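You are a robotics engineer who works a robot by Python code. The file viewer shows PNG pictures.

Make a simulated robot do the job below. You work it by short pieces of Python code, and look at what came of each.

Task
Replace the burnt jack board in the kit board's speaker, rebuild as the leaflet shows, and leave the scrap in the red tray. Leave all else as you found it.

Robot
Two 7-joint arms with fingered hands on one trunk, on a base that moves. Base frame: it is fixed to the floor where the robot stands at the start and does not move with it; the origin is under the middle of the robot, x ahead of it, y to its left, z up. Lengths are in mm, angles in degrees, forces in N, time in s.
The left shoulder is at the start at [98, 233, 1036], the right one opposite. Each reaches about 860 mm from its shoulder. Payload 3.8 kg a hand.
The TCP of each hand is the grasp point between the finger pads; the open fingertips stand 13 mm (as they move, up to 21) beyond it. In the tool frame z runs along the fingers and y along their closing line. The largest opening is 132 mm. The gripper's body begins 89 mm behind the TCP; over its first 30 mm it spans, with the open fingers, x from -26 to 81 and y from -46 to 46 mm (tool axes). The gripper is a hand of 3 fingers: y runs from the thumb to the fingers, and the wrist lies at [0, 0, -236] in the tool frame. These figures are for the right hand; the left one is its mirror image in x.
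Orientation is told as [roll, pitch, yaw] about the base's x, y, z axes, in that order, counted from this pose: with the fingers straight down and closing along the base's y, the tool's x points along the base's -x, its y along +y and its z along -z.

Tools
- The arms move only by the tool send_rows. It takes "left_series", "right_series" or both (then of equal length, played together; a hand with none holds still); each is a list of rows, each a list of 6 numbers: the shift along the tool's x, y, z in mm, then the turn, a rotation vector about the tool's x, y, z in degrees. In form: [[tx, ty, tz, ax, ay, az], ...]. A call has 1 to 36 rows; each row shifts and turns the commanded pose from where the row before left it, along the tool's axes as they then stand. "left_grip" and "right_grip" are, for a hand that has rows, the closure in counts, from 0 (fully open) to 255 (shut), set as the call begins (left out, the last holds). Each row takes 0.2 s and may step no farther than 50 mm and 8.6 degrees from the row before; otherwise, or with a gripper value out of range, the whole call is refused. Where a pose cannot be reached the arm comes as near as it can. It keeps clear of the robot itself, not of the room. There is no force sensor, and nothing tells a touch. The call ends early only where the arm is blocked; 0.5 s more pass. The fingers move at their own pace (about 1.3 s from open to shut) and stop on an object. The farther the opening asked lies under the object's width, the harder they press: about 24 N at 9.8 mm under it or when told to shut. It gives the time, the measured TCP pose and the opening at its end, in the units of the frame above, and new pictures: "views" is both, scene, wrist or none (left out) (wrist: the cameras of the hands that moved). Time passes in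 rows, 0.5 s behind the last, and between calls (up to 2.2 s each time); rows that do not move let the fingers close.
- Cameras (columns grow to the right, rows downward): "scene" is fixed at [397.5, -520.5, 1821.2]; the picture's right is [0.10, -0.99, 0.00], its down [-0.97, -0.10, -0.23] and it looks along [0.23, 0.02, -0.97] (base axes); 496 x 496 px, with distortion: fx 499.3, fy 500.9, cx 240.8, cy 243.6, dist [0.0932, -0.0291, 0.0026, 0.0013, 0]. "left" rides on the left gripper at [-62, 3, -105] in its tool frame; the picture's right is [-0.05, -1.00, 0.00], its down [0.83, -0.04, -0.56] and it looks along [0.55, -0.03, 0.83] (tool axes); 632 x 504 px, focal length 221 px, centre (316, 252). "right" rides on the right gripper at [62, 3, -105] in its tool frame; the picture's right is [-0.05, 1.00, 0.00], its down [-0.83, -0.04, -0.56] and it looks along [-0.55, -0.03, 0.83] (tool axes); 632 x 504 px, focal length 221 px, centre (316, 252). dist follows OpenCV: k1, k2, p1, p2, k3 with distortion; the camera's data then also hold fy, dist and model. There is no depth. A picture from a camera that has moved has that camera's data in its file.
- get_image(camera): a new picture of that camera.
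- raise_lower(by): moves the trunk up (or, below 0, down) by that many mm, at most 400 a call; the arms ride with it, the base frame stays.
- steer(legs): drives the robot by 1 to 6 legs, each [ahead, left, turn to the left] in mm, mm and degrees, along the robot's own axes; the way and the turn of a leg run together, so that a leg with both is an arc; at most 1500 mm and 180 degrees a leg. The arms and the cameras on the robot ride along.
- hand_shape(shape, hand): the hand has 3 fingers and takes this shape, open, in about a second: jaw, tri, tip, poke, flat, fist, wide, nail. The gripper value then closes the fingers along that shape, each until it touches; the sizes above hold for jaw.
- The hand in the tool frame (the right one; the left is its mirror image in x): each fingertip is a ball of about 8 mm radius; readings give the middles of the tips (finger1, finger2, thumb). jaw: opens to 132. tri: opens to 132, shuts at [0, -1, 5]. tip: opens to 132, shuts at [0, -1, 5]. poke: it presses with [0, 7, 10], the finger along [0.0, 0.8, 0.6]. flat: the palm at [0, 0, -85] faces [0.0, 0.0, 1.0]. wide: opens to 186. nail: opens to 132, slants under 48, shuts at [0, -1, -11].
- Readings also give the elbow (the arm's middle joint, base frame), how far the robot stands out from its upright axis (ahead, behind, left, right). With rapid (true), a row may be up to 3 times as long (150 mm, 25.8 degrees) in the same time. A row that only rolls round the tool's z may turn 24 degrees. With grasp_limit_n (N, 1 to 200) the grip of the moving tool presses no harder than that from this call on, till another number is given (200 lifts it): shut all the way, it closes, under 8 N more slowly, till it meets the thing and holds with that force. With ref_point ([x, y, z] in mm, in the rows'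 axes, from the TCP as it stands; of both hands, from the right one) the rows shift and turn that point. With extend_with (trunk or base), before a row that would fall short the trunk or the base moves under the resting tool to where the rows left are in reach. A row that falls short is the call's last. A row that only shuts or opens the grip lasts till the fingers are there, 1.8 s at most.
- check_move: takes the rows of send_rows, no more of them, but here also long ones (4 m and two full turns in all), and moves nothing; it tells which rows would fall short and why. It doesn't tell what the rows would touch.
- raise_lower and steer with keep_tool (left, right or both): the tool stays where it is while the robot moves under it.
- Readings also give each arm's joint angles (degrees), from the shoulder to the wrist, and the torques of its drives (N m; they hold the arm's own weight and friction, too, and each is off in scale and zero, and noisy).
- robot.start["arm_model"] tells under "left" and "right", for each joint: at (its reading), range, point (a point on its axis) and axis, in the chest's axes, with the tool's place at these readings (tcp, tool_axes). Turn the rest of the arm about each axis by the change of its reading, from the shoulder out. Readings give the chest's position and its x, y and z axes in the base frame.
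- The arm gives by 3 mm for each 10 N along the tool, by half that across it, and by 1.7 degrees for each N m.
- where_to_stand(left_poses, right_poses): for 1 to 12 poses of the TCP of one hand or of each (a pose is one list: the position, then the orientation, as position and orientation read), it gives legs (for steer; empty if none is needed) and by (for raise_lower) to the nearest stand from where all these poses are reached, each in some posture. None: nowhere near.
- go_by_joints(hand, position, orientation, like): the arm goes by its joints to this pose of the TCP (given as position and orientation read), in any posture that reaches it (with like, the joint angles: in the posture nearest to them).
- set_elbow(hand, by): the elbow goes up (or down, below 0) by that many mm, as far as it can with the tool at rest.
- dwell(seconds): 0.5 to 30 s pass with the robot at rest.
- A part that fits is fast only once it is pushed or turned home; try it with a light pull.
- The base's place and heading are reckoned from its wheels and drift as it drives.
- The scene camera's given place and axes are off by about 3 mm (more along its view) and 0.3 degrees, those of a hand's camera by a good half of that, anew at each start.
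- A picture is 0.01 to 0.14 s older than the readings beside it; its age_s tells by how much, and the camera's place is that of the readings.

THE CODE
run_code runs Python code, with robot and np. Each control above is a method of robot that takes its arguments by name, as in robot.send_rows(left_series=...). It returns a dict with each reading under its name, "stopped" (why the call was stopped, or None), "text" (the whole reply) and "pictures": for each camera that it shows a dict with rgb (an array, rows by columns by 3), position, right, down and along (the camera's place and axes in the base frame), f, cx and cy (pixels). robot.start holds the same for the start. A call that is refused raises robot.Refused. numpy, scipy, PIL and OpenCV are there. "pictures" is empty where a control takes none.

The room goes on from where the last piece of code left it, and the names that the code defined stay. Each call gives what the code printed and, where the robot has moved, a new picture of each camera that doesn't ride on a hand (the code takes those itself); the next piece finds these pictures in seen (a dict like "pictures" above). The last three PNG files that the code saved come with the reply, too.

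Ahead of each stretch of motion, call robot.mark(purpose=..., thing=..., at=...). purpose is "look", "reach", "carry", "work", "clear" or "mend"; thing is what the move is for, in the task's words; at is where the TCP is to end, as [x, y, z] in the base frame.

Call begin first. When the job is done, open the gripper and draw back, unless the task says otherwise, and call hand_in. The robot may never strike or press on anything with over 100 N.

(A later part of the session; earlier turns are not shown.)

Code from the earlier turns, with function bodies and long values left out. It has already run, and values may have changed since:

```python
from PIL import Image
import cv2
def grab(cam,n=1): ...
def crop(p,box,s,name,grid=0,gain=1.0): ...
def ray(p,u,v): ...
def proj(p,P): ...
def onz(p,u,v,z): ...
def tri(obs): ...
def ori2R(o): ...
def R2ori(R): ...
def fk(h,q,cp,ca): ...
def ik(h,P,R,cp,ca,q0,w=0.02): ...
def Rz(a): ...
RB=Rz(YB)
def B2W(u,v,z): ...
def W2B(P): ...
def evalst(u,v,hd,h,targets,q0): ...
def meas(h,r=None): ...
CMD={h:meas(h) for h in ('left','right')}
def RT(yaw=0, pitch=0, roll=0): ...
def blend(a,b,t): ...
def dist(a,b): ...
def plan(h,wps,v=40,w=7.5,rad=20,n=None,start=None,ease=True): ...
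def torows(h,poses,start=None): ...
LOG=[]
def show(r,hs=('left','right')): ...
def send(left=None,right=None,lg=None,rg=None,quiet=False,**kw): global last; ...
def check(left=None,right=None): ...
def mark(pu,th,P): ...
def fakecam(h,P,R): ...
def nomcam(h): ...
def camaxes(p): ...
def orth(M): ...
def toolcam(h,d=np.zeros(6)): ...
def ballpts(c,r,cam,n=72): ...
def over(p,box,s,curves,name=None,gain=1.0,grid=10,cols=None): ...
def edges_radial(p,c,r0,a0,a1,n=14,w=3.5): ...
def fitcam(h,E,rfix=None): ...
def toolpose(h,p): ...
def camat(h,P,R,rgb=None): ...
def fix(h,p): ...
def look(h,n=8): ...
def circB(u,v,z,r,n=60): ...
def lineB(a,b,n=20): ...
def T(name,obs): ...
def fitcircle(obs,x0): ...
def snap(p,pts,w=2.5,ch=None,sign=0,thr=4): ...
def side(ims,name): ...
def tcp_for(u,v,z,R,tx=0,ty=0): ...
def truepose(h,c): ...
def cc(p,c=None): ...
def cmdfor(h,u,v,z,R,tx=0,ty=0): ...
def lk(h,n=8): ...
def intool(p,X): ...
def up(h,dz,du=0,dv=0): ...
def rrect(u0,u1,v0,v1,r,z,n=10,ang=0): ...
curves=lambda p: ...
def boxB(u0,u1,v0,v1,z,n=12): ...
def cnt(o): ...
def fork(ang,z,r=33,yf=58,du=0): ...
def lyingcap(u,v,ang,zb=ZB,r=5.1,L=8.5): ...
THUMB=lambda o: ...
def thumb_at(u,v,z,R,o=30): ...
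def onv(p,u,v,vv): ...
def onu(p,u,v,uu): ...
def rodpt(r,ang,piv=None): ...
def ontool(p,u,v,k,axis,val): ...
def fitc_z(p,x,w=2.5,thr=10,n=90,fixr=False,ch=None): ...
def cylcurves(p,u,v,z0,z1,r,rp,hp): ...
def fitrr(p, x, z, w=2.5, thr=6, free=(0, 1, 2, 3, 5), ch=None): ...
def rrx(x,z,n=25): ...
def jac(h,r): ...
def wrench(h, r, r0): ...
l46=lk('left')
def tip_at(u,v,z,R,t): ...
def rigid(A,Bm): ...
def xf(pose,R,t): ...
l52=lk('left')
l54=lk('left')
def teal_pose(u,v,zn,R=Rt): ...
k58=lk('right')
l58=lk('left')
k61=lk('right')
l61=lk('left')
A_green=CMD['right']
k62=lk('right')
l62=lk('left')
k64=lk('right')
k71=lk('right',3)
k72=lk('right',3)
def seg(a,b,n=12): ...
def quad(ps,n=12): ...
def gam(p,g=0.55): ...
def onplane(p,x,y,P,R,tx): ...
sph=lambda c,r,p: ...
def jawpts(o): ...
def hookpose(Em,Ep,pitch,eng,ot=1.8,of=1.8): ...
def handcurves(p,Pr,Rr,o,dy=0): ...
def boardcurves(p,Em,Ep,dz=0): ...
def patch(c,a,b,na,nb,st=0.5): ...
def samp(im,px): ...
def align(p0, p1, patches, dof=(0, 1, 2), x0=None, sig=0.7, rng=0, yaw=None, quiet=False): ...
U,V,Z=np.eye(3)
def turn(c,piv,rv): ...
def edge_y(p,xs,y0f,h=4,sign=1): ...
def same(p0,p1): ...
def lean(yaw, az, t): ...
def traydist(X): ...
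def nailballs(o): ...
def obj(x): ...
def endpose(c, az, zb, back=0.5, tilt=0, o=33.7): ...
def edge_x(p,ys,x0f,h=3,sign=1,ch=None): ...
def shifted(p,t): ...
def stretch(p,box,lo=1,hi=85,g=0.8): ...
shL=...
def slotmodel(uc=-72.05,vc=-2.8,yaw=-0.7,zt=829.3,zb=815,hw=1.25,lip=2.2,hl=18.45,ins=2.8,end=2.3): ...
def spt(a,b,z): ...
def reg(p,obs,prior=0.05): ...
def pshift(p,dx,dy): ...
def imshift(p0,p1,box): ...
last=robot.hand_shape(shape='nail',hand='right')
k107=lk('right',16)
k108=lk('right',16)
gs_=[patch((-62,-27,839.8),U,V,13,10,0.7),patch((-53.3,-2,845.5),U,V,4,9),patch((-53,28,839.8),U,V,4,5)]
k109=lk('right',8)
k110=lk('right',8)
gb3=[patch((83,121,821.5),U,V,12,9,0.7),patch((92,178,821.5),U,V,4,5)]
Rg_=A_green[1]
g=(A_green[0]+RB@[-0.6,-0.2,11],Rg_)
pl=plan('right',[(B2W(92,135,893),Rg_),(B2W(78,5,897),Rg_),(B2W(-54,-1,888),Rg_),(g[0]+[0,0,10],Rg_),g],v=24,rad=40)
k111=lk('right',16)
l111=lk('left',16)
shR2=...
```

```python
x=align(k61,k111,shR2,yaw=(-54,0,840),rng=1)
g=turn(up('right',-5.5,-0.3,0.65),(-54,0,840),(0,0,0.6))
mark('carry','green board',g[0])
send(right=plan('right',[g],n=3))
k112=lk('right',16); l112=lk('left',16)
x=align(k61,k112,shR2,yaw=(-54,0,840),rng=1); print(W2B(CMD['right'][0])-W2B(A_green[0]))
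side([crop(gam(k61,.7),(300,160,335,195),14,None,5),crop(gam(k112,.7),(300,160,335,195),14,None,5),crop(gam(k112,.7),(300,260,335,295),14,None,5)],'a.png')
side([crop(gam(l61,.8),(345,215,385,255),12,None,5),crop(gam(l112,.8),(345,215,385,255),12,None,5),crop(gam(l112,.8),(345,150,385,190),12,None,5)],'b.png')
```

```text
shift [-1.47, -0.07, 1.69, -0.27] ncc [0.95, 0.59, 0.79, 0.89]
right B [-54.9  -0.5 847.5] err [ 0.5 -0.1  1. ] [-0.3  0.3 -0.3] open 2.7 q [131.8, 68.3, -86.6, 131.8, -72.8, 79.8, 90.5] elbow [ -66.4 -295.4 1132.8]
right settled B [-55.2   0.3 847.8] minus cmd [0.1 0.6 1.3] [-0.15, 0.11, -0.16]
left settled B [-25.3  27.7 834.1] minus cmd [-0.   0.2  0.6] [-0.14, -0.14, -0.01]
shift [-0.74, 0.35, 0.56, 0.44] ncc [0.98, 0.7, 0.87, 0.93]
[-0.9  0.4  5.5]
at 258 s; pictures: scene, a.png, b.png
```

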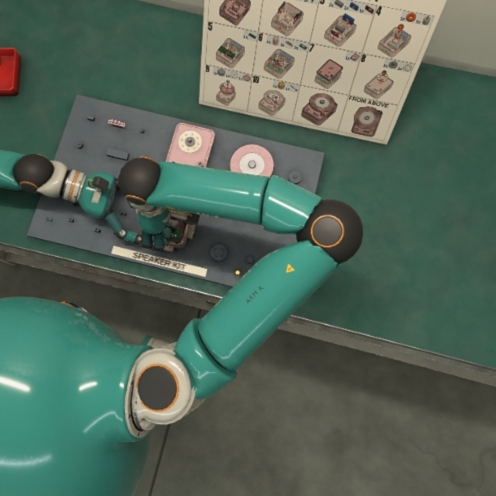

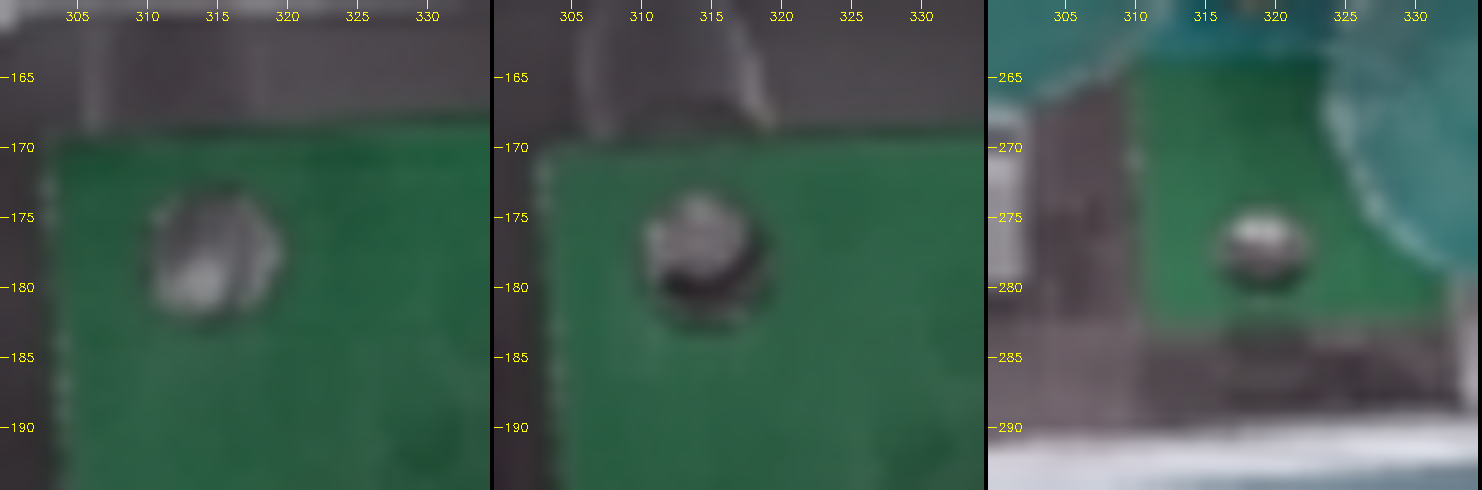

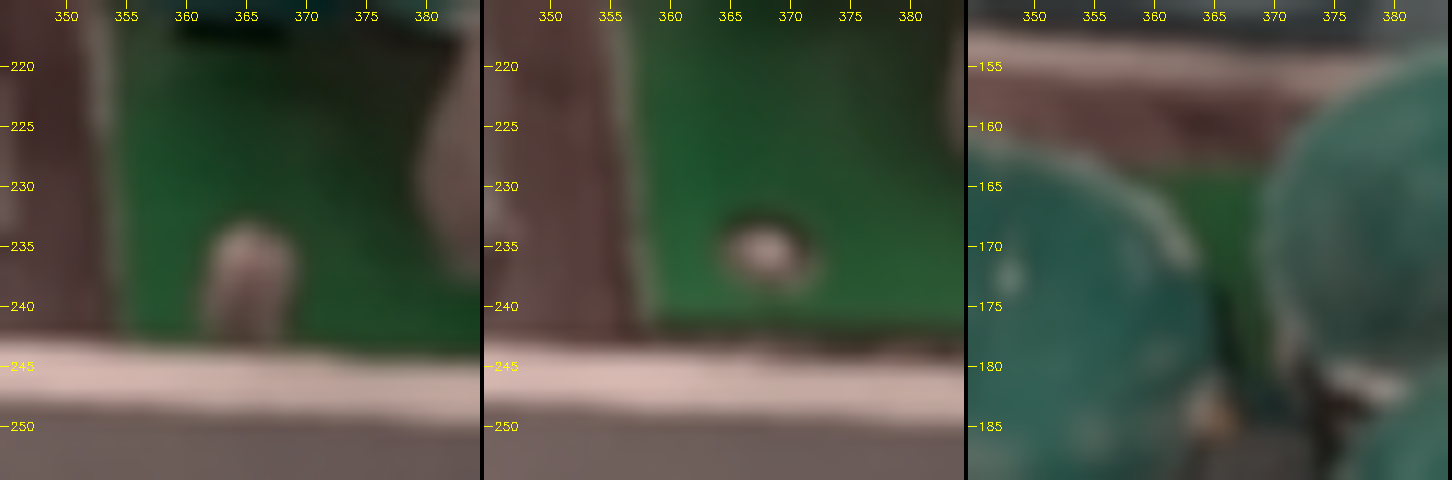

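```python
r0=last
mark('work','green board',up('right',-6.5)[0])
send(right=[up('right',z,-0.2,0.1) for z in (-1.5,-3,-4.3,-5.3,-6.2)]); print(last['right_fingertips'],wrench('right',last,r0))
k113=lk('right',16); l113=lk('left',16)
align(k61,same(k61,k113),shR2,rng=1); align(k61,same(k61,k113),[patch((-62,-27,839.8),U,V,11,6,0.7),patch((-53,28,839.8),U,V,4,4)])
side([crop(gam(k61,.8),(276,150,386,300),6,None,10),crop(gam(k113,.8),(276,150,386,300),6,None,10)],'a.png')
side([crop(gam(l61,.8),(335,160,430,255),9,None,10),crop(gam(l113,.8),(335,160,430,255),9,None,10)],'b.png')
```

```text
right B [-55.8  -1.5 841.7] err [-0.3 -1.3  1.4] [-0.3 -0.1  0.2] open 2.7 q [131.1, 68.2, -86.9, 132.2, -74.0, 79.3, 90.6] elbow [ -64.9 -291.3 1128.4]
[[11.3, 10.6, -10.0], [-11.5, 10.4, -9.7], [-0.6, -11.5, -11.0]] [  -1.3   -0.    -3.7   95.  -260.   -19.1]
right settled B [-56.   -0.8 843. ] minus cmd [-0.4 -0.6  2.7] [-0.13, -0.1, 0.27]
left settled B [-25.4  27.9 834.1] minus cmd [-0.1  0.5  0.5] [-0.12, -0.14, -0.01]
shift [-0.1, 0.13, -0.04] ncc [0.98, 0.92, 0.95, 0.98]
shift [0.09, 0.46, -0.24] ncc [0.98, 0.97]
at 260 s; pictures: scene, a.png, b.png
```

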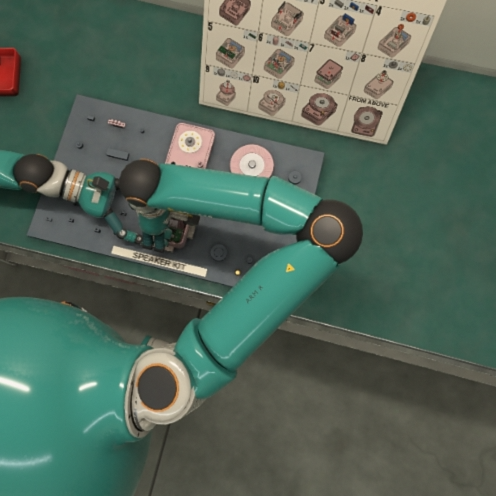

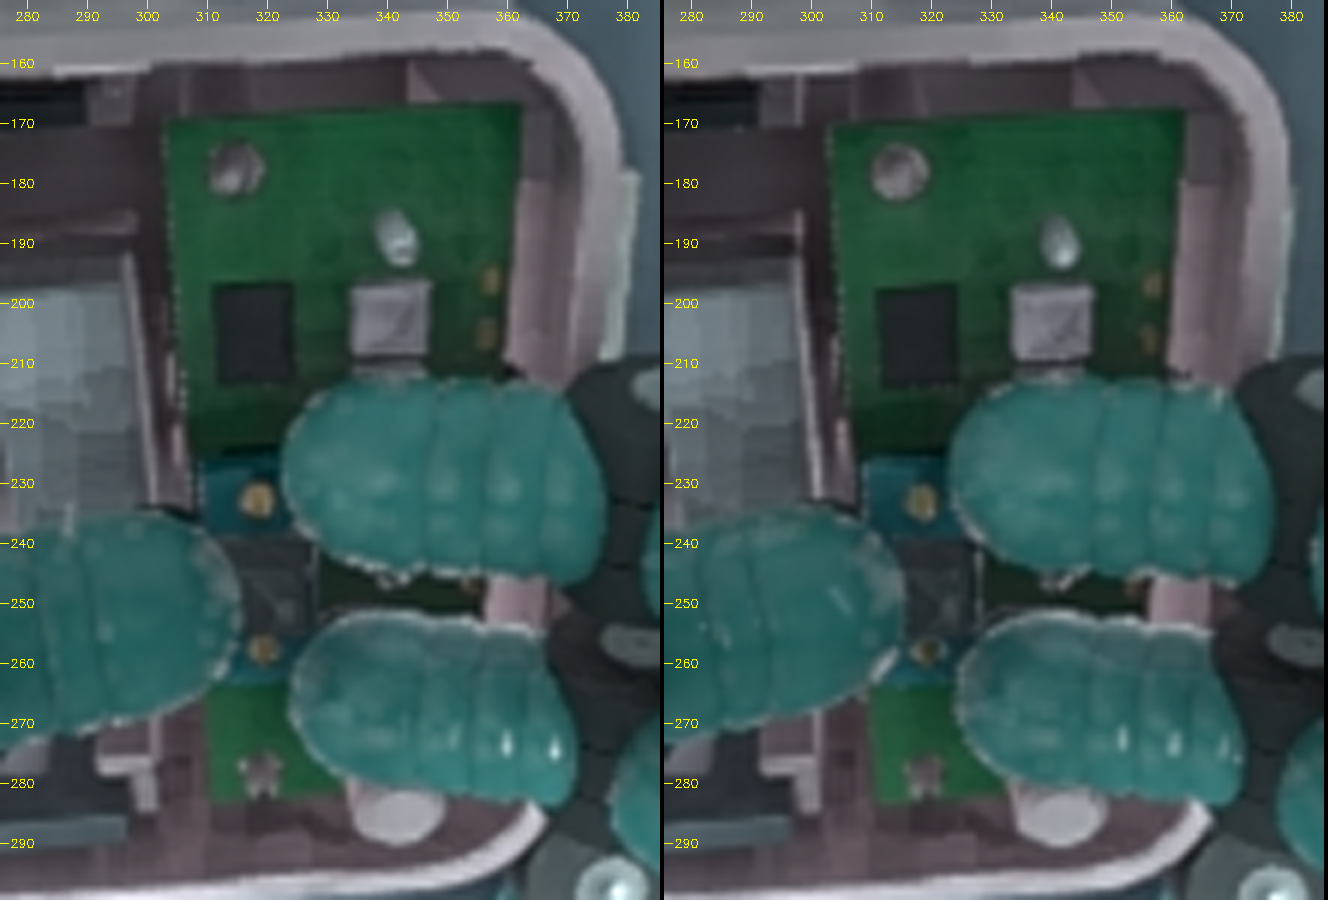

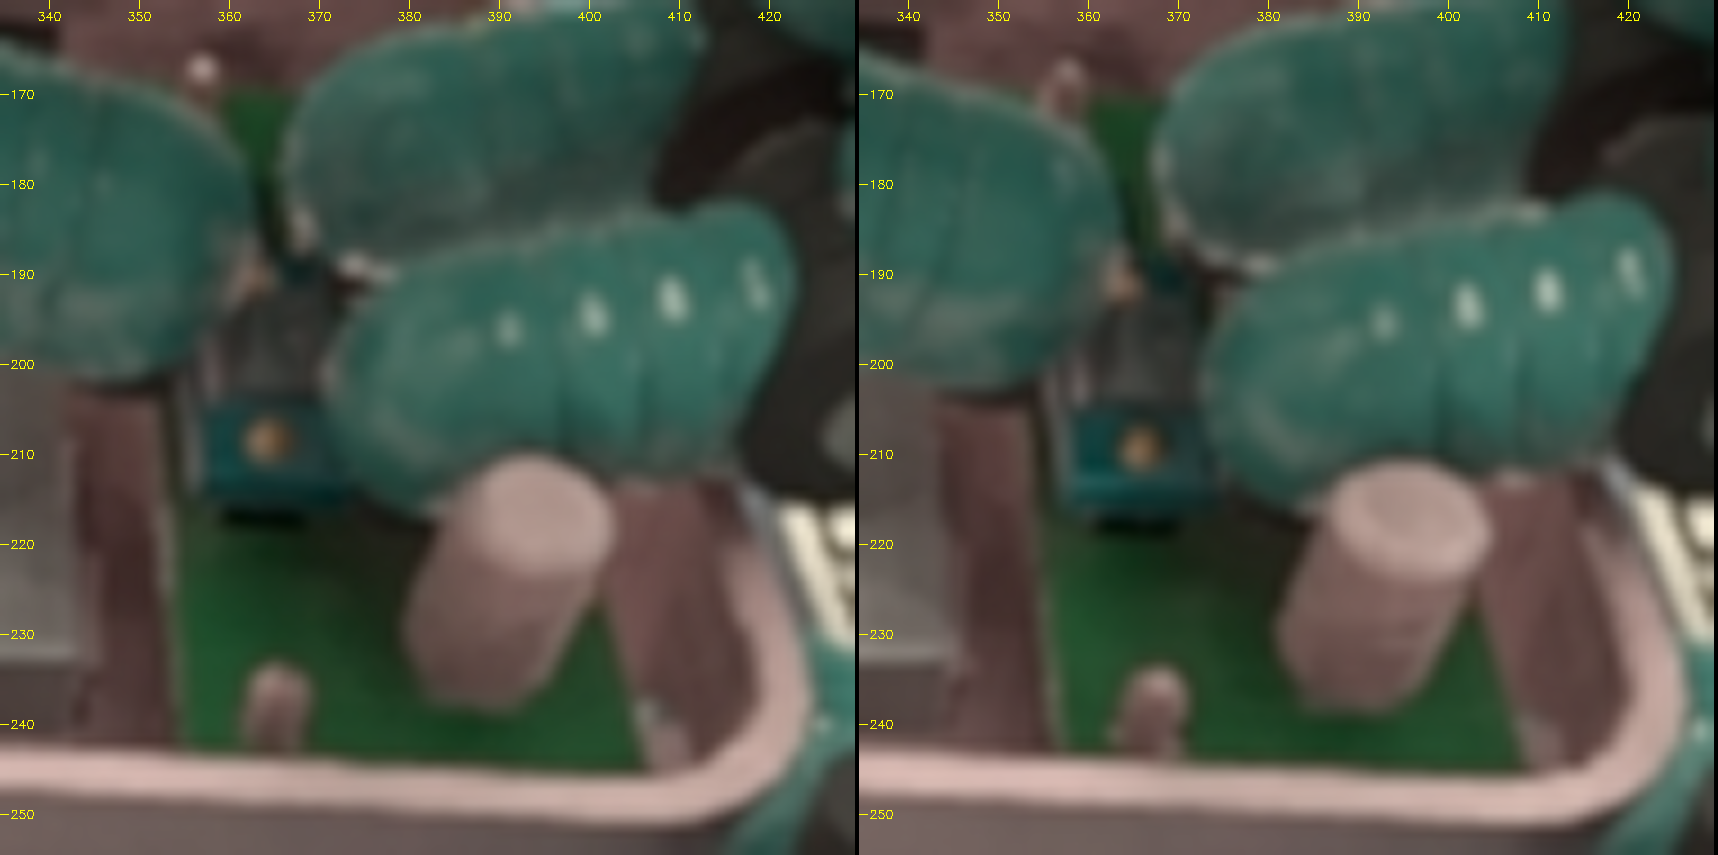

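```python
mark('work','green board',up('right',-1.3)[0])
c0=CMD['right']
send(right=[up('right',-0.8),up('right',-1.5)]); print(last['right_fingertips'],wrench('right',last,r0))
k114=lk('right',12); l114=lk('left',12)
CMD['right']=CMD['right']
tg=[(c0[0]+[0,0,z],c0[1]) for z in (0.3,1.8,2.8,3.4)]
send(right=tg); print(last['right_fingertips'],wrench('right',last,r0))
k115=lk('right',12); l115=lk('left',12)
gL=[patch((-65,23.4,854.5),U,V,7,7),patch((-53,10,845),U,V,5,5)]
for nm,k_,l_ in (('press',k114,l114),('pull',k115,l115)):
    print(nm); align(k113,same(k113,k_),shR2,dof=(2,)); align(l113,l_,gL,dof=(0,2)); align(l113,l_,shL[:4],dof=(0,2))
side([crop(gam(l_,.8),(345,195,425,255),7,None,10) for l_ in (l113,l114,l115)],'b.png')
```

```text
right B [-55.6  -1.3 841.6] err [ 0.  -1.   2.8] [-0.3 -0.1  0.2] open 3.0 q [131.1, 68.1, -86.9, 132.1, -74.0, 79.3, 90.5] elbow [ -64.9 -291.3 1128.4]
[[11.3, 10.6, -10.0], [-11.5, 10.4, -9.7], [-0.6, -11.5, -11.0]] [   0.3    2.7   -8.3 -308.1 -338.5  -17.1]
right settled B [-55.7  -0.7 842.9] minus cmd [-0.1 -0.4  4.1] [-0.12, -0.1, 0.26]
left settled B [-25.4  28.1 834.1] minus cmd [-0.1  0.7  0.5] [-0.11, -0.16, 0.0]
right B [-54.9   0.6 842.8] err [ 0.6  0.9 -0.9] [-0.2  0.2  0.2] open 2.6 q [131.2, 68.1, -86.7, 132.0, -73.6, 79.5, 90.4] elbow [ -64.9 -291.3 1128.4]
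[[11.3, 10.6, -10.0], [-11.5, 10.4, -9.7], [-0.6, -11.5, -11.0]] [  -0.4    1.     2.2 -394.4   42.2   35.8]
right settled B [-56.1   0.  843.1] minus cmd [-0.6  0.3 -0.7] [-0.17, 0.06, 0.31]
left settled B [-25.3  28.1 834.1] minus cmd [-0.   0.7  0.5] [-0.12, -0.14, -0.03]
press
shift [0.09] ncc [1.0, 0.99, 0.97, 1.0]
shift [0.16, 0.01] ncc [1.0, 0.98]
shift [0.17, -0.08] ncc [0.99, 1.0, 1.0, 0.99]
pull
shift [-0.93] ncc [0.98, 0.98, 0.97, 0.94]
shift [0.25, 1.13] ncc [0.99, 0.94]
shift [-0.1, 0.11] ncc [0.97, 0.99, 1.0, 0.99]
at 261 s; pictures: scene, b.png
```

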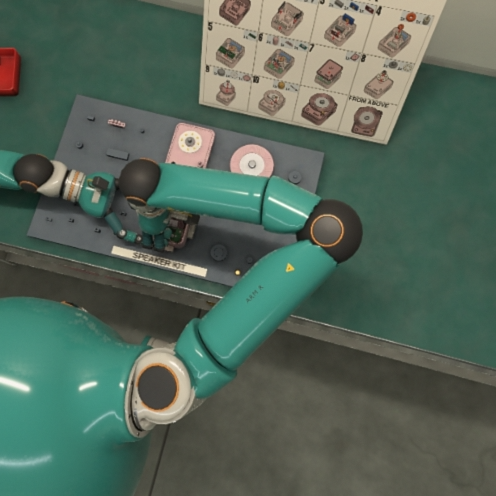

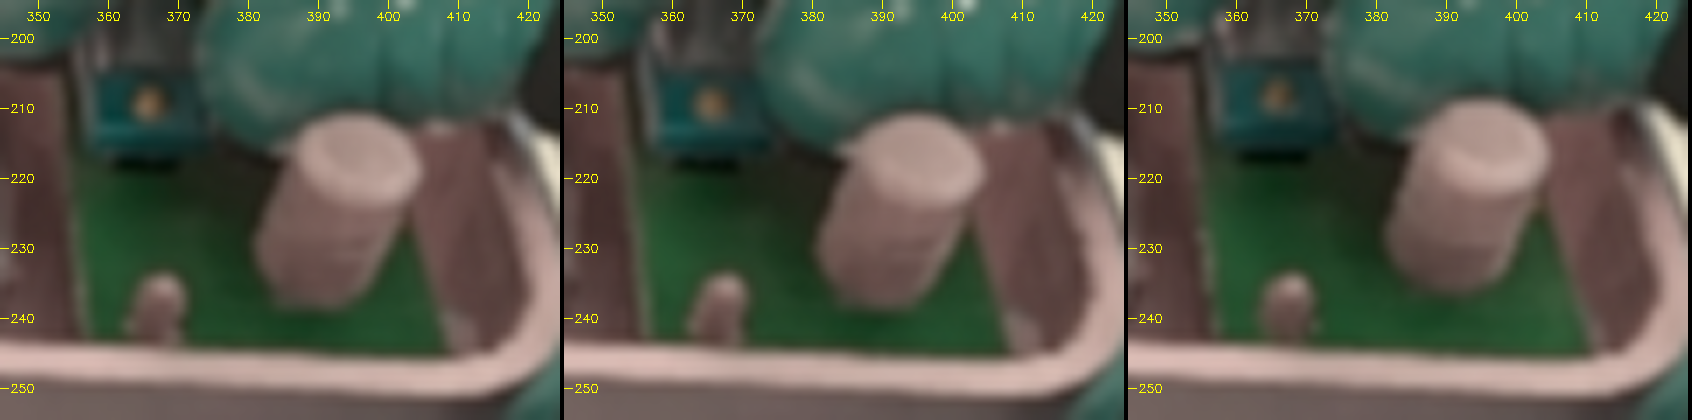

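```python
for nm in ('l52','l58','l59','l60','l61'):
    p=globals()[nm]; print(nm,W2B(p['cmd'][0]))
gL2=[patch((-65,23.4,854.5),U,V,6,3.5),patch((-53,10,845),U,V,5,5),patch((-47.5,22,839.8),U,V,2.5,7),patch((-65,26,841),U,Z,7,3)]
shL2=[patch((-55,38.5,849.3),U,V,12,4,1),patch((-53,28.3,844),U,Z,3,2.5),patch((-37,12,830),U,V,7,5)]
for nm in ('l52','l59','l60','l61','l113','l114'):
    p=globals()[nm]; print(nm); align(l58,same(l58,p),gL2,dof=(0,2)); align(l58,same(l58,p),shL2,dof=(0,2))
side([crop(gam(l_,.8),(345,195,425,255),6,None,10) for l_ in (l52,l58,l61,l114)],'b.png')
for r,c in LOG:
    if 149<r['time_s']<159: print(r['time_s'],W2B(c['right'][0]),W2B(r['right_position']),r['right_opening'],wrench('right',r,[q for q,_ in LOG if q['time_s']==151.6][0])[:3])
```

```text
l52 [-25.3  27.4 833.5]
l58 [-25.3  27.4 833.5]
l59 [-25.3  27.4 833.5]
l60 [-25.3  27.4 833.5]
l61 [-25.3  27.4 833.5]
l52
shift [-1.02, 6.71] ncc [0.93, 0.69, 0.75, 0.81]
shift [-0.58, 0.2] ncc [0.94, 0.06, 0.95]
l59
shift [-0.34, -0.14] ncc [0.9, 0.86, 0.91, 0.95]
shift [0.07, -0.0] ncc [0.99, 0.99, 0.99]
l60
shift [0.01, 0.03] ncc [0.99, 0.93, 0.97, 0.98]
shift [0.45, -0.03] ncc [1.0, 0.98, 0.98]
l61
shift [-0.06, -0.4] ncc [0.95, 0.94, 0.94, 0.95]
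shift [0.36, -0.04] ncc [1.0, 0.98, 0.98]
l113
shift [-1.03, -0.83] ncc [0.95, 0.87, 0.88, 0.95]
shift [-0.8, -0.09] ncc [0.99, 0.98, 0.95]
l114
shift [-0.89, -0.81] ncc [0.96, 0.9, 0.9, 0.96]
shift [-0.64, -0.14] ncc [0.99, 0.99, 0.97]
150.1 [-53.7  -1.7 859.5] [-54.6  -1.7 860. ] 10.1 [-0.4 -2.2  2.8]
151.6 [-54.6  -2.1 845.5] [-54.   -1.4 845.1] 10.1 [0. 0. 0.]
152.3 [-54.6  -2.1 841.5] [-54.2  -1.7 842.6] 10.6 [ 1.8 -0.6 -2.3]
153.6 [-54.6  -2.1 841.5] [-52.3  -2.5 843.2] 0.0 [-2.9 -1.2  1.5]
154.9 [-54.6  -2.1 841.5] [-55.9  -2.5 841.6] 9.4 [ 1.6 -0.4 -0.3]
155.4 [-54.5  -0.8 841. ] [-55.3  -2.1 842.6] 8.8 [ 2.1  1.7 -3.2]
156.3 [-54.5  -0.8 841. ] [-54.5   0.3 842.3] 3.1 [ 1.5  1.2 -2.3]
158.2 [-54.5  -0.8 852. ] [-53.7  -0.3 851.2] 3.9 [-1.1 -1.5  3.7]
at 261 s; pictures: b.png
```

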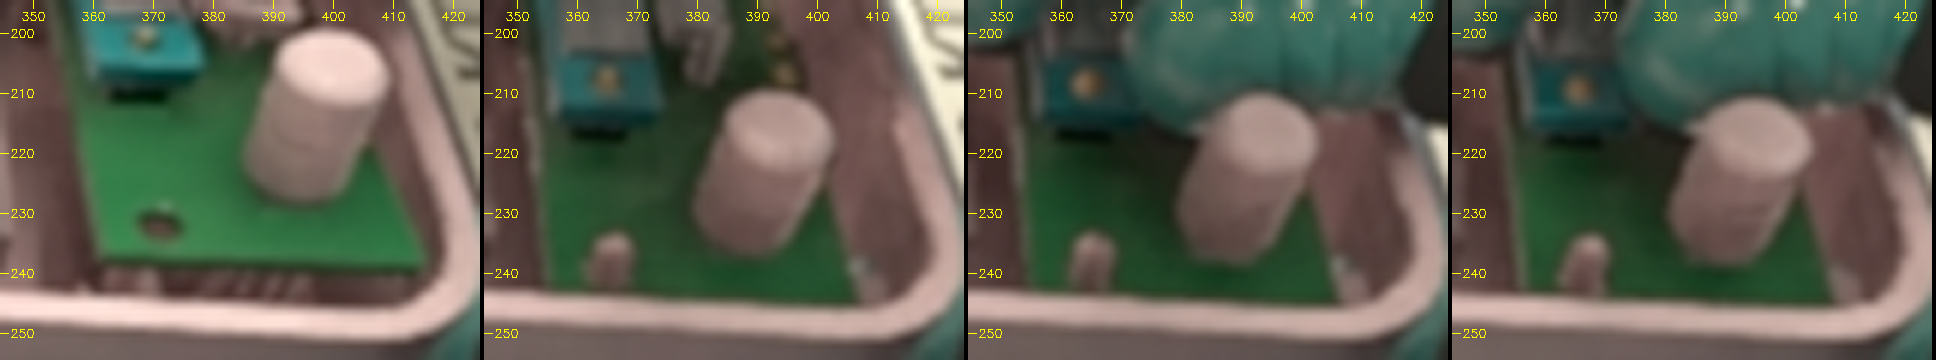

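```python
ims=[]
for nm in ('l44','l46','l47','l48','l49','l50','l51','l52','l53','l54','l58'):
    p=globals()[nm]; c=crop(gam(p,.8),(320,130,440,260),3,None); cv2.putText(c,nm,(5,20),0,0.7,(255,255,0),2); ims.append(c)
ims.append(np.zeros_like(ims[0]))
Image.fromarray(np.vstack([np.hstack(ims[:4]),np.hstack(ims[4:8]),np.hstack(ims[8:])])).save('a.png')
for r,c in LOG:
    if 105<r['time_s']<150 and 'right_position' in r: print(r['time_s'],W2B(c['right'][0]),r['right_opening'],W2B(c['left'][0]))
```

```text
106.1 [-21.3  -3.5 854.7] 97.9 [-25.3  25.6 832.3]
107.8 [-21.3  -3.5 854.7] 78.1 [-25.3  25.6 832.3]
109.8 [-21.3  -3.5 860.2] 78.1 [-25.3  23.7 830.1]
112.9 [-21.3  -3.5 895.2] 78.1 [-25.3  27.4 833.5]
116.4 [131.7  -2.7 833.4] 78.1 [-25.3  27.4 833.5]
117.2 [131.7  -2.7 829.4] 78.1 [-25.3  27.4 833.5]
117.4 [131.7  -2.7 830.2] 78.1 [-25.3  27.4 833.5]
118.8 [131.7  -2.7 830.2] 97.4 [-25.3  27.4 833.5]
120.3 [ 83.7  -6.5 888.2] 97.4 [-25.3  27.4 833.5]
122.8 [-58.3  -3.2 884.8] 69.1 [-25.3  27.4 833.5]
124.4 [-87.8  21.3 846.9] 81.0 [-25.3  27.4 833.5]
125.5 [-87.8  21.3 840.9] 81.0 [-25.3  27.4 833.5]
126.2 [-87.8  20.3 839.1] 82.4 [-25.3  25.6 830.6]
127.3 [-93.3  20.3 839.1] 83.1 [-25.3  25.6 830.6]
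128.7 [-96.3  20.3 843.1] 83.0 [-25.3  25.6 830.6]
130.8 [-84.3  12.3 893.1] 81.6 [-25.3  27.4 833.5]
133.6 [-65.  -13.4 872.4] 23.5 [-25.3  27.4 833.5]
135.7 [-66.9 -14.8 851.6] 14.6 [-25.3  27.4 833.5]
137.2 [-66.9 -14.8 851.6] 0.0 [-25.3  27.4 833.5]
138.9 [-65.4 -13.3 858.2] 0.0 [-25.3  27.4 833.5]
142.0 [151. 180. 862.] 0.0 [-25.3  27.4 833.5]
143.7 [148.4 167.9 830.4] 0.0 [-25.3  27.4 833.5]
144.4 [148.4 167.9 827.4] 0.0 [-25.3  27.4 833.5]
144.8 [148.4 167.9 826.7] 0.0 [-25.3  27.4 833.5]
146.1 [148.4 167.9 826.7] 15.4 [-25.3  27.4 833.5]
147.5 [113.4 127.9 881.7] 15.5 [-25.3  27.4 833.5]
at 261 s; pictures: a.png
```

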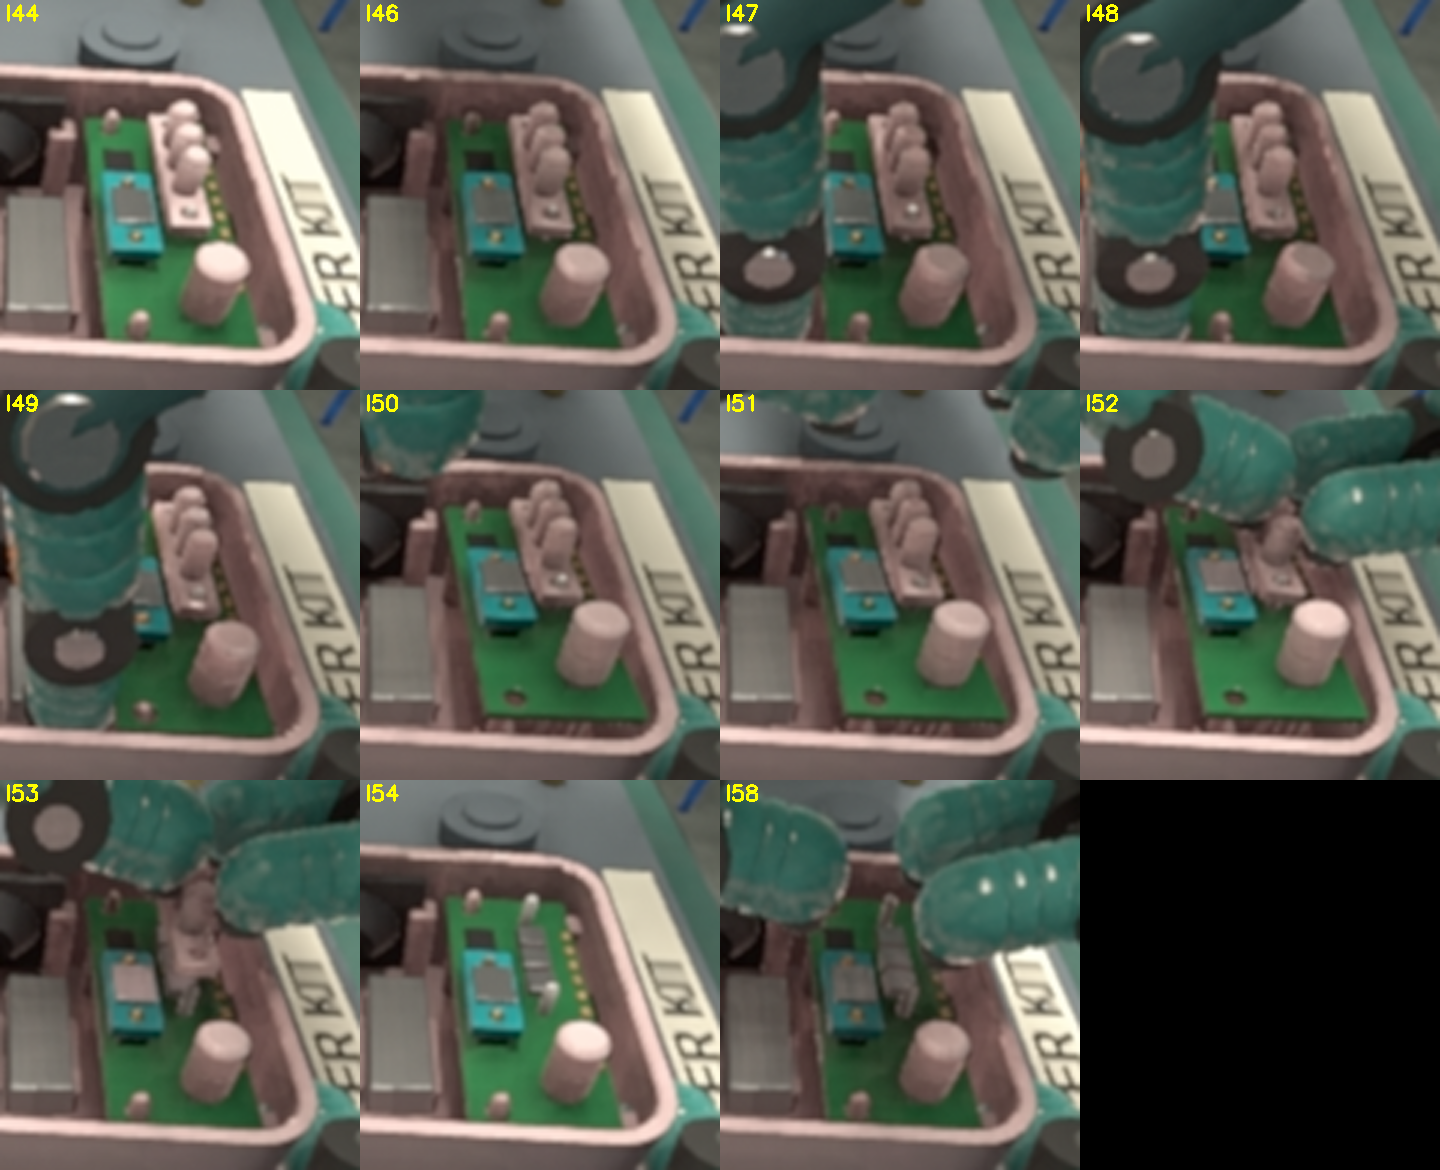

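```python
gL3=[patch((-65,23.4,854.5),U,V,6,3.5),patch((-53,10,845),U,V,5,5),patch((-47.5,22,839.8),U,V,2.5,7),patch((-65,26,841),U,Z,7,3)]
shL3=[patch((-55,38.5,849.3),U,V,12,4,1),patch((-37,12,830),U,V,7,5),patch((-78,34,849.3),U,V,5,6)]
for nm in ('l44','l54','l58','l61','l113','l114','l115'):
    p=globals()[nm]; a=align(l46,same(l46,p),gL3,dof=(0,2),quiet=True); b=align(l46,same(l46,p),shL3,dof=(0,2),quiet=True)
    ks=[align(l46,same(l46,p),[g_],dof=(0,2),x0=a,quiet=True)[1]-b[1] for g_ in (gL3[0],gL3[1],gL3[3])]
    print(nm,np.round(a-b,2).tolist(),np.round(ks,2).tolist())
side([crop(gam(l_,.8),(350,195,415,250),7,None,5) for l_ in (l46,l58,l61,l114)],'b.png')
side([crop(gam(l_,.8),(345,158,385,190),11,None,5) for l_ in (l46,l54,l61,l114)],'a.png')
```

```text
l44 [-0.03, 0.28] [0.15, 0.01, 1.09]
l54 [0.31, 0.78] [0.59, 0.53, 1.65]
l58 [0.35, 0.44] [0.29, 0.54, 0.62]
l61 [0.07, -0.13] [-0.32, -0.11, -0.4]
l113 [-0.08, -0.58] [-0.38, -1.14, -0.49]
l114 [-0.02, -0.45] [-0.36, -0.94, -0.37]
l115 [0.2, 0.72] [0.8, 0.15, 1.43]
at 261 s; pictures: b.png, a.png
```

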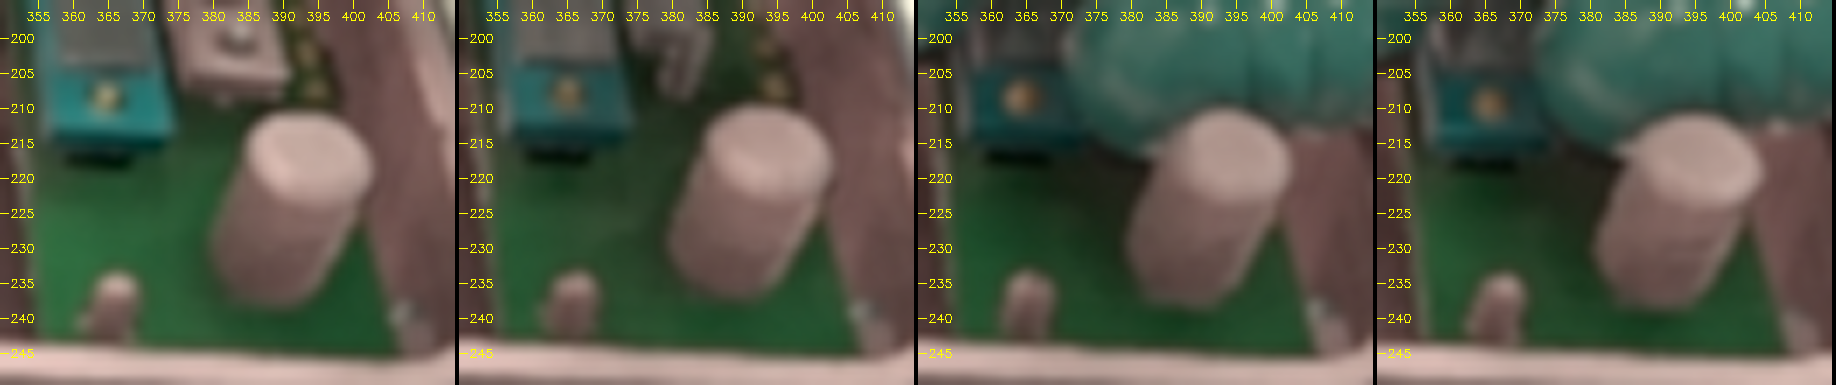

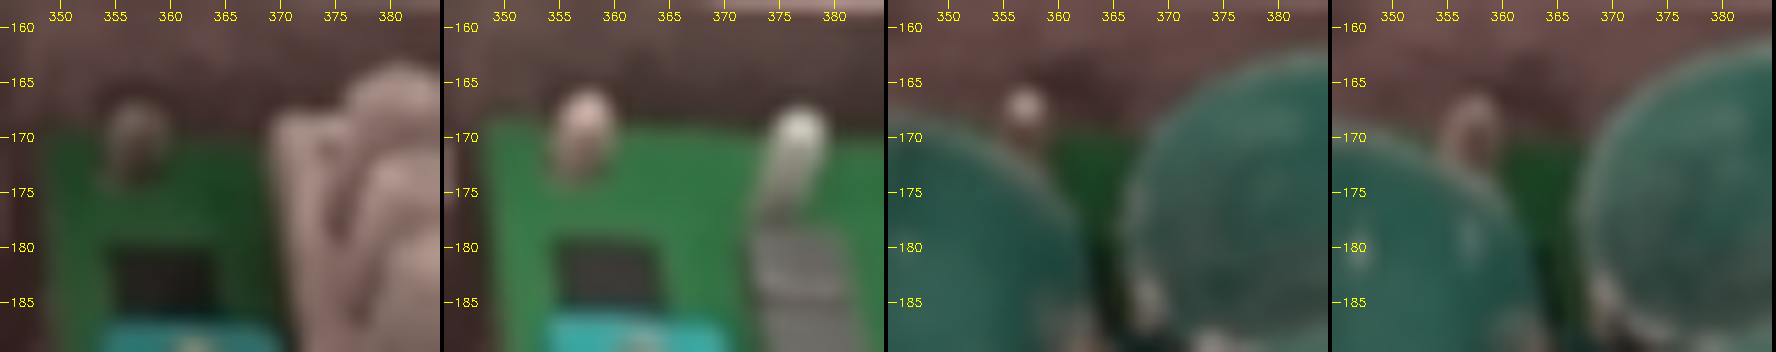

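```python
mark('work','green board',c0[0]+[0,0,1])
cz=lambda z:(c0[0]+[0,0,z],c0[1])
send(right=[cz(z) for z in (6,9,11,11,9,7,5.5,4,2.5,1.2,0.6)]); print(last['right_fingertips'],wrench('right',last,r0))
k116=lk('right',10); l116=lk('left',10)
align(k113,same(k113,k116),shR2); align(l113,l116,gL,dof=(0,2))
side([crop(gam(k116,.8),(276,150,386,300),5,None,10),crop(gam(l116,.8),(335,160,430,255),8,None,10)],'a.png')
T('teal module top corner',[(k108,310.5,241),(k107,312.5,227.7)])
for z in (845,846,847): print(z,W2B(onz(l58,357.5,204,z)),W2B(onz(l58,370,204.3,z)),W2B(onz(k58,312,226,z)))
side([crop(gam(l54,.8),(345,178,385,222),14,None,5),crop(gam(k72,.8),(300,195,340,240),14,None,5)],'b.png')
```

```text
right B [-54.6  -1.3 843.1] err [ 1.  -1.1  2.2] [-0.3 -0.   0.3] open 2.6 q [130.8, 68.1, -86.5, 132.0, -73.9, 79.6, 90.5] elbow [ -67.4 -297.4 1126.8]
[[12.4, 10.3, -11.3], [-11.5, 10.4, -9.7], [-0.6, -11.5, -11.0]] [  -1.3    0.4   -1.3  -86.7 -446.   -20.5]
right settled B [-55.2  -0.7 843.2] minus cmd [ 0.4 -0.5  2.3] [-0.2, -0.08, 0.17]
left settled B [-25.4  28.  834.1] minus cmd [-0.1  0.6  0.5] [-0.11, -0.15, -0.01]
shift [-0.18, -0.05, -0.24] ncc [0.99, 0.98, 0.98, 0.97]
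shift [0.52, 0.36] ncc [0.98, 0.93]
teal module top corner [ 94.2 138.3 843.6] [0.1, 0.1]
845 [-50.5   4.6 845. ] [-57.8   4.3 845. ] [-50.2  -2.3 845. ]
846 [-50.2   5.8 846. ] [-57.4   5.5 846. ] [-50.2  -2.8 846. ]
847 [-49.9   6.9 847. ] [-57.    6.7 847. ] [-50.2  -3.3 847. ]
at 263 s; pictures: scene, a.png, b.png
```

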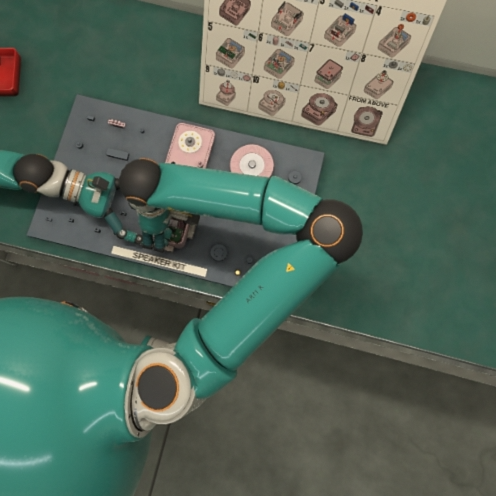

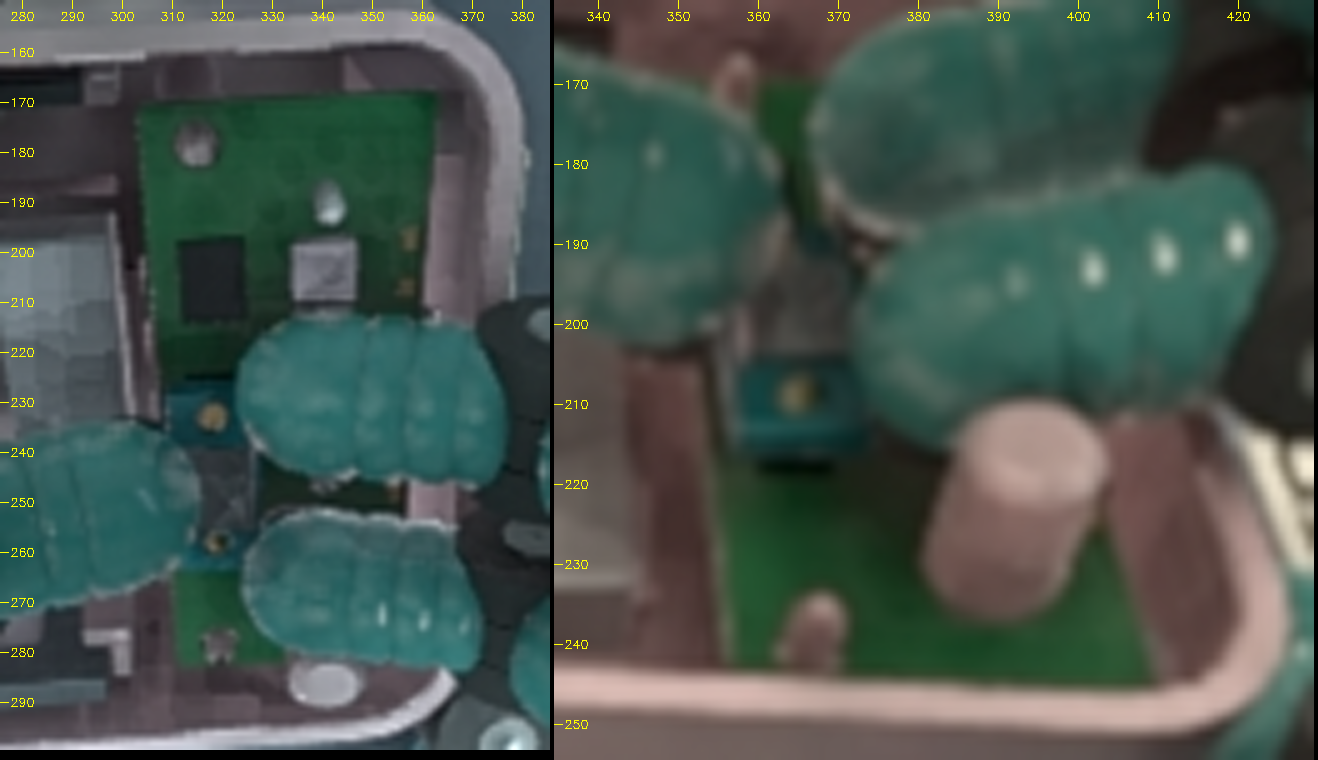

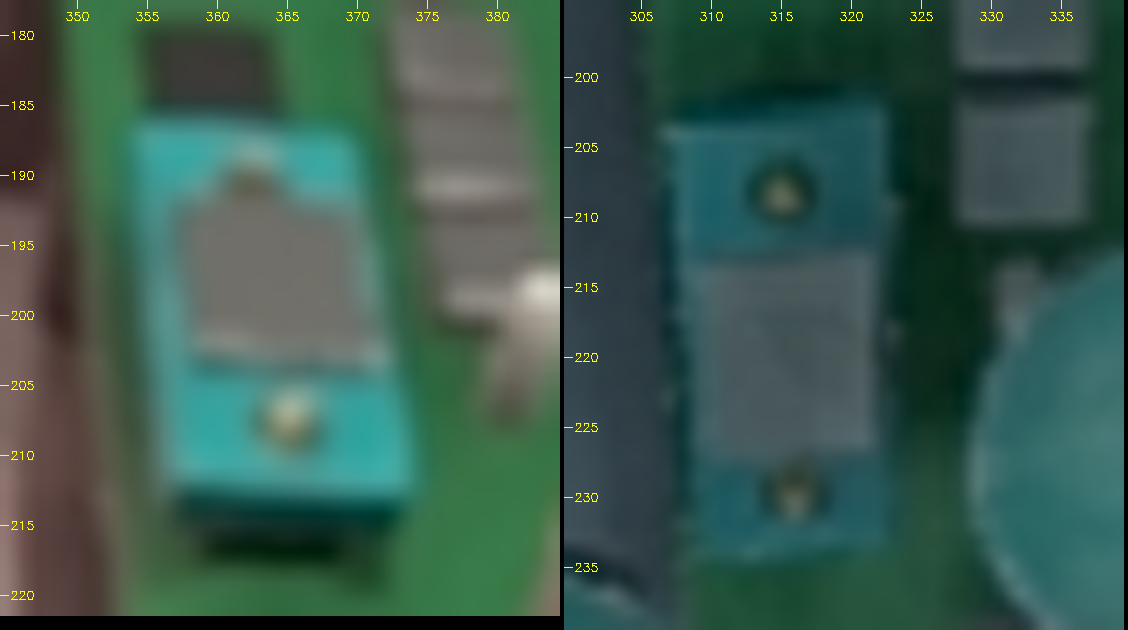

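```python
mark('work','green board',cz(4)[0])
send(right=[cz(0.6),cz(1.5),cz(5),cz(8)],rg=cnt(9),quiet=True)
send(right=[cz(8),cz(7)],rg=255,grasp_limit_n=40,quiet=True); r0=last
send(right=[cz(z) for z in (5,3,1,-1,-3,-4)]); print(last['right_fingertips'],wrench('right',last,r0))
k117=lk('right',10); l117=lk('left',10)
align(k113,same(k113,k117),shR2); align(l113,l117,gL,dof=(0,2)); align(l113,l117,shL[:4],dof=(0,2))
side([crop(gam(k117,.8),(256,150,396,300),5,None,10),crop(gam(l117,.8),(305,150,440,255),7,None,10)],'a.png')
```

```text
right B [-55.1  -0.5 840.8] err [ 0.5 -0.3  4.5] [ 0.  -0.1  0.3] open 0.1 q [131.7, 68.2, -87.7, 132.0, -73.9, 78.6, 90.2] elbow [ -63.4 -294.7 1128. ]
[[12.5, 1.7, -12.8], [-11.7, 0.9, -14.6], [0.1, -2.0, -15.1]] [  1.4  -1.8 -11.1 382.1  30.5 -15.9]
right settled B [-55.2   0.4 841. ] minus cmd [0.4 0.7 4.7] [0.05, -0.19, 0.31]
left settled B [-25.5  28.1 834. ] minus cmd [-0.2  0.7  0.4] [-0.12, -0.16, 0.0]
shift [-0.93, -0.26, 0.53] ncc [0.98, 0.45, 0.83, 0.99]
shift [0.3, 0.1] ncc [0.92, 0.38]
shift [-0.52, 0.17] ncc [0.39, 0.99, 0.96, 0.68]
at 268 s; pictures: scene, a.png
```

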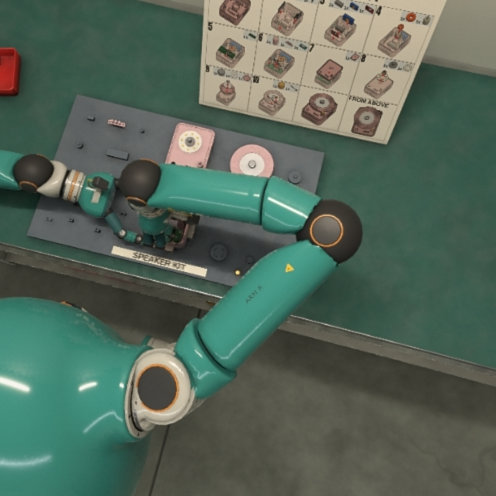

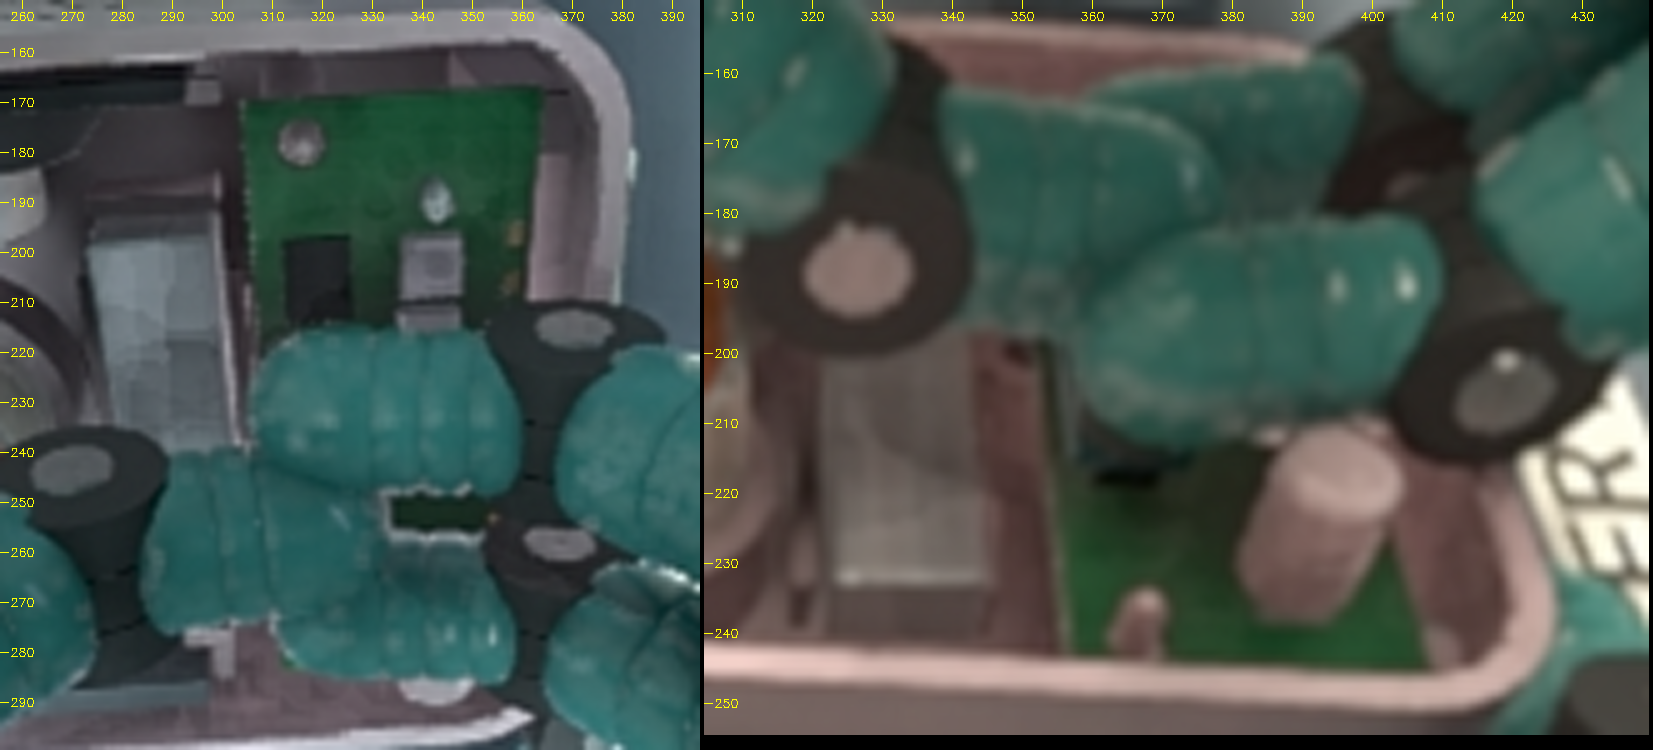

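```python
mark('work','green board',cz(3)[0])
send(right=[cz(0),cz(4),cz(8)],quiet=True)
send(right=[cz(8),cz(8),(cz(4)[0]+RB@[0,-0.7,0],c0[1]),cz(1.5),cz(0.7)],rg=cnt(9.5),quiet=True); r0=last
send(right=[cz(0.7)]*3,rg=255,grasp_limit_n=5); print(last['right_fingertips'],wrench('right',last,r0))
k118=lk('right',10); l118=lk('left',12)
align(k113,same(k113,k118),shR2); align(k113,same(k113,k118),[patch((-62,-27,839.8),U,V,11,6,0.7),patch((-53,28,839.8),U,V,4,4)])
for z in (2.2,3.0,3.7):
    send(right=[cz(z)],quiet=True); w=wrench('right',last,r0)[:3]; l_=cc(fix('left',grab('left',12)),CMD['left']); k_=cc(fix('right',grab('right',8)),CMD['right'])
    a=align(l118,l_,gL,dof=(0,2),quiet=True); b=align(l118,l_,shL3,dof=(0,2),quiet=True); h_=align(k118,same(k118,k_),shR2,dof=(2,),quiet=True)
    print(z,'force',w,'board',np.round(a,2).tolist(),'shell',np.round(b,2).tolist(),'hand up',np.round(-h_,2).tolist())
    if a[1]-b[1]>0.7: break
side([crop(gam(k_,.8),(276,150,386,300),5,None,10),crop(gam(l118,.8),(345,195,425,255),7,None,10),crop(gam(l_,.8),(345,195,425,255),7,None,10)],'a.png')
```

```text
right B [-54.7  -1.  842.9] err [ 0.9 -0.7  1.9] [-0.2  0.   0.1] open 3.8 q [131.6, 68.1, -87.4, 132.0, -73.7, 79.0, 90.4] elbow [ -68.6 -292.8 1130.8]
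[[12.3, 9.9, -9.8], [-12.3, 10.2, -10.0], [-0.6, -11.3, -11.9]] [  -0.8    0.1    2.4 -158.4   97.6    9.4]
right settled B [-55.5   0.3 842.2] minus cmd [0.1 0.6 1.2] [-0.21, 0.01, 0.17]
left settled B [-25.4  27.9 834. ] minus cmd [-0.1  0.5  0.4] [-0.12, -0.14, -0.02]
shift [-0.14, -0.37, 0.25] ncc [0.97, 0.94, 0.98, 0.98]
shift [-0.47, -0.41, 0.14] ncc [0.97, 0.96]
2.2 force [-1.1 -1.4  5.3] board [0.19, 0.84] shell [-0.03, 0.02] hand up [0.87]
at 273 s; pictures: scene, a.png
```

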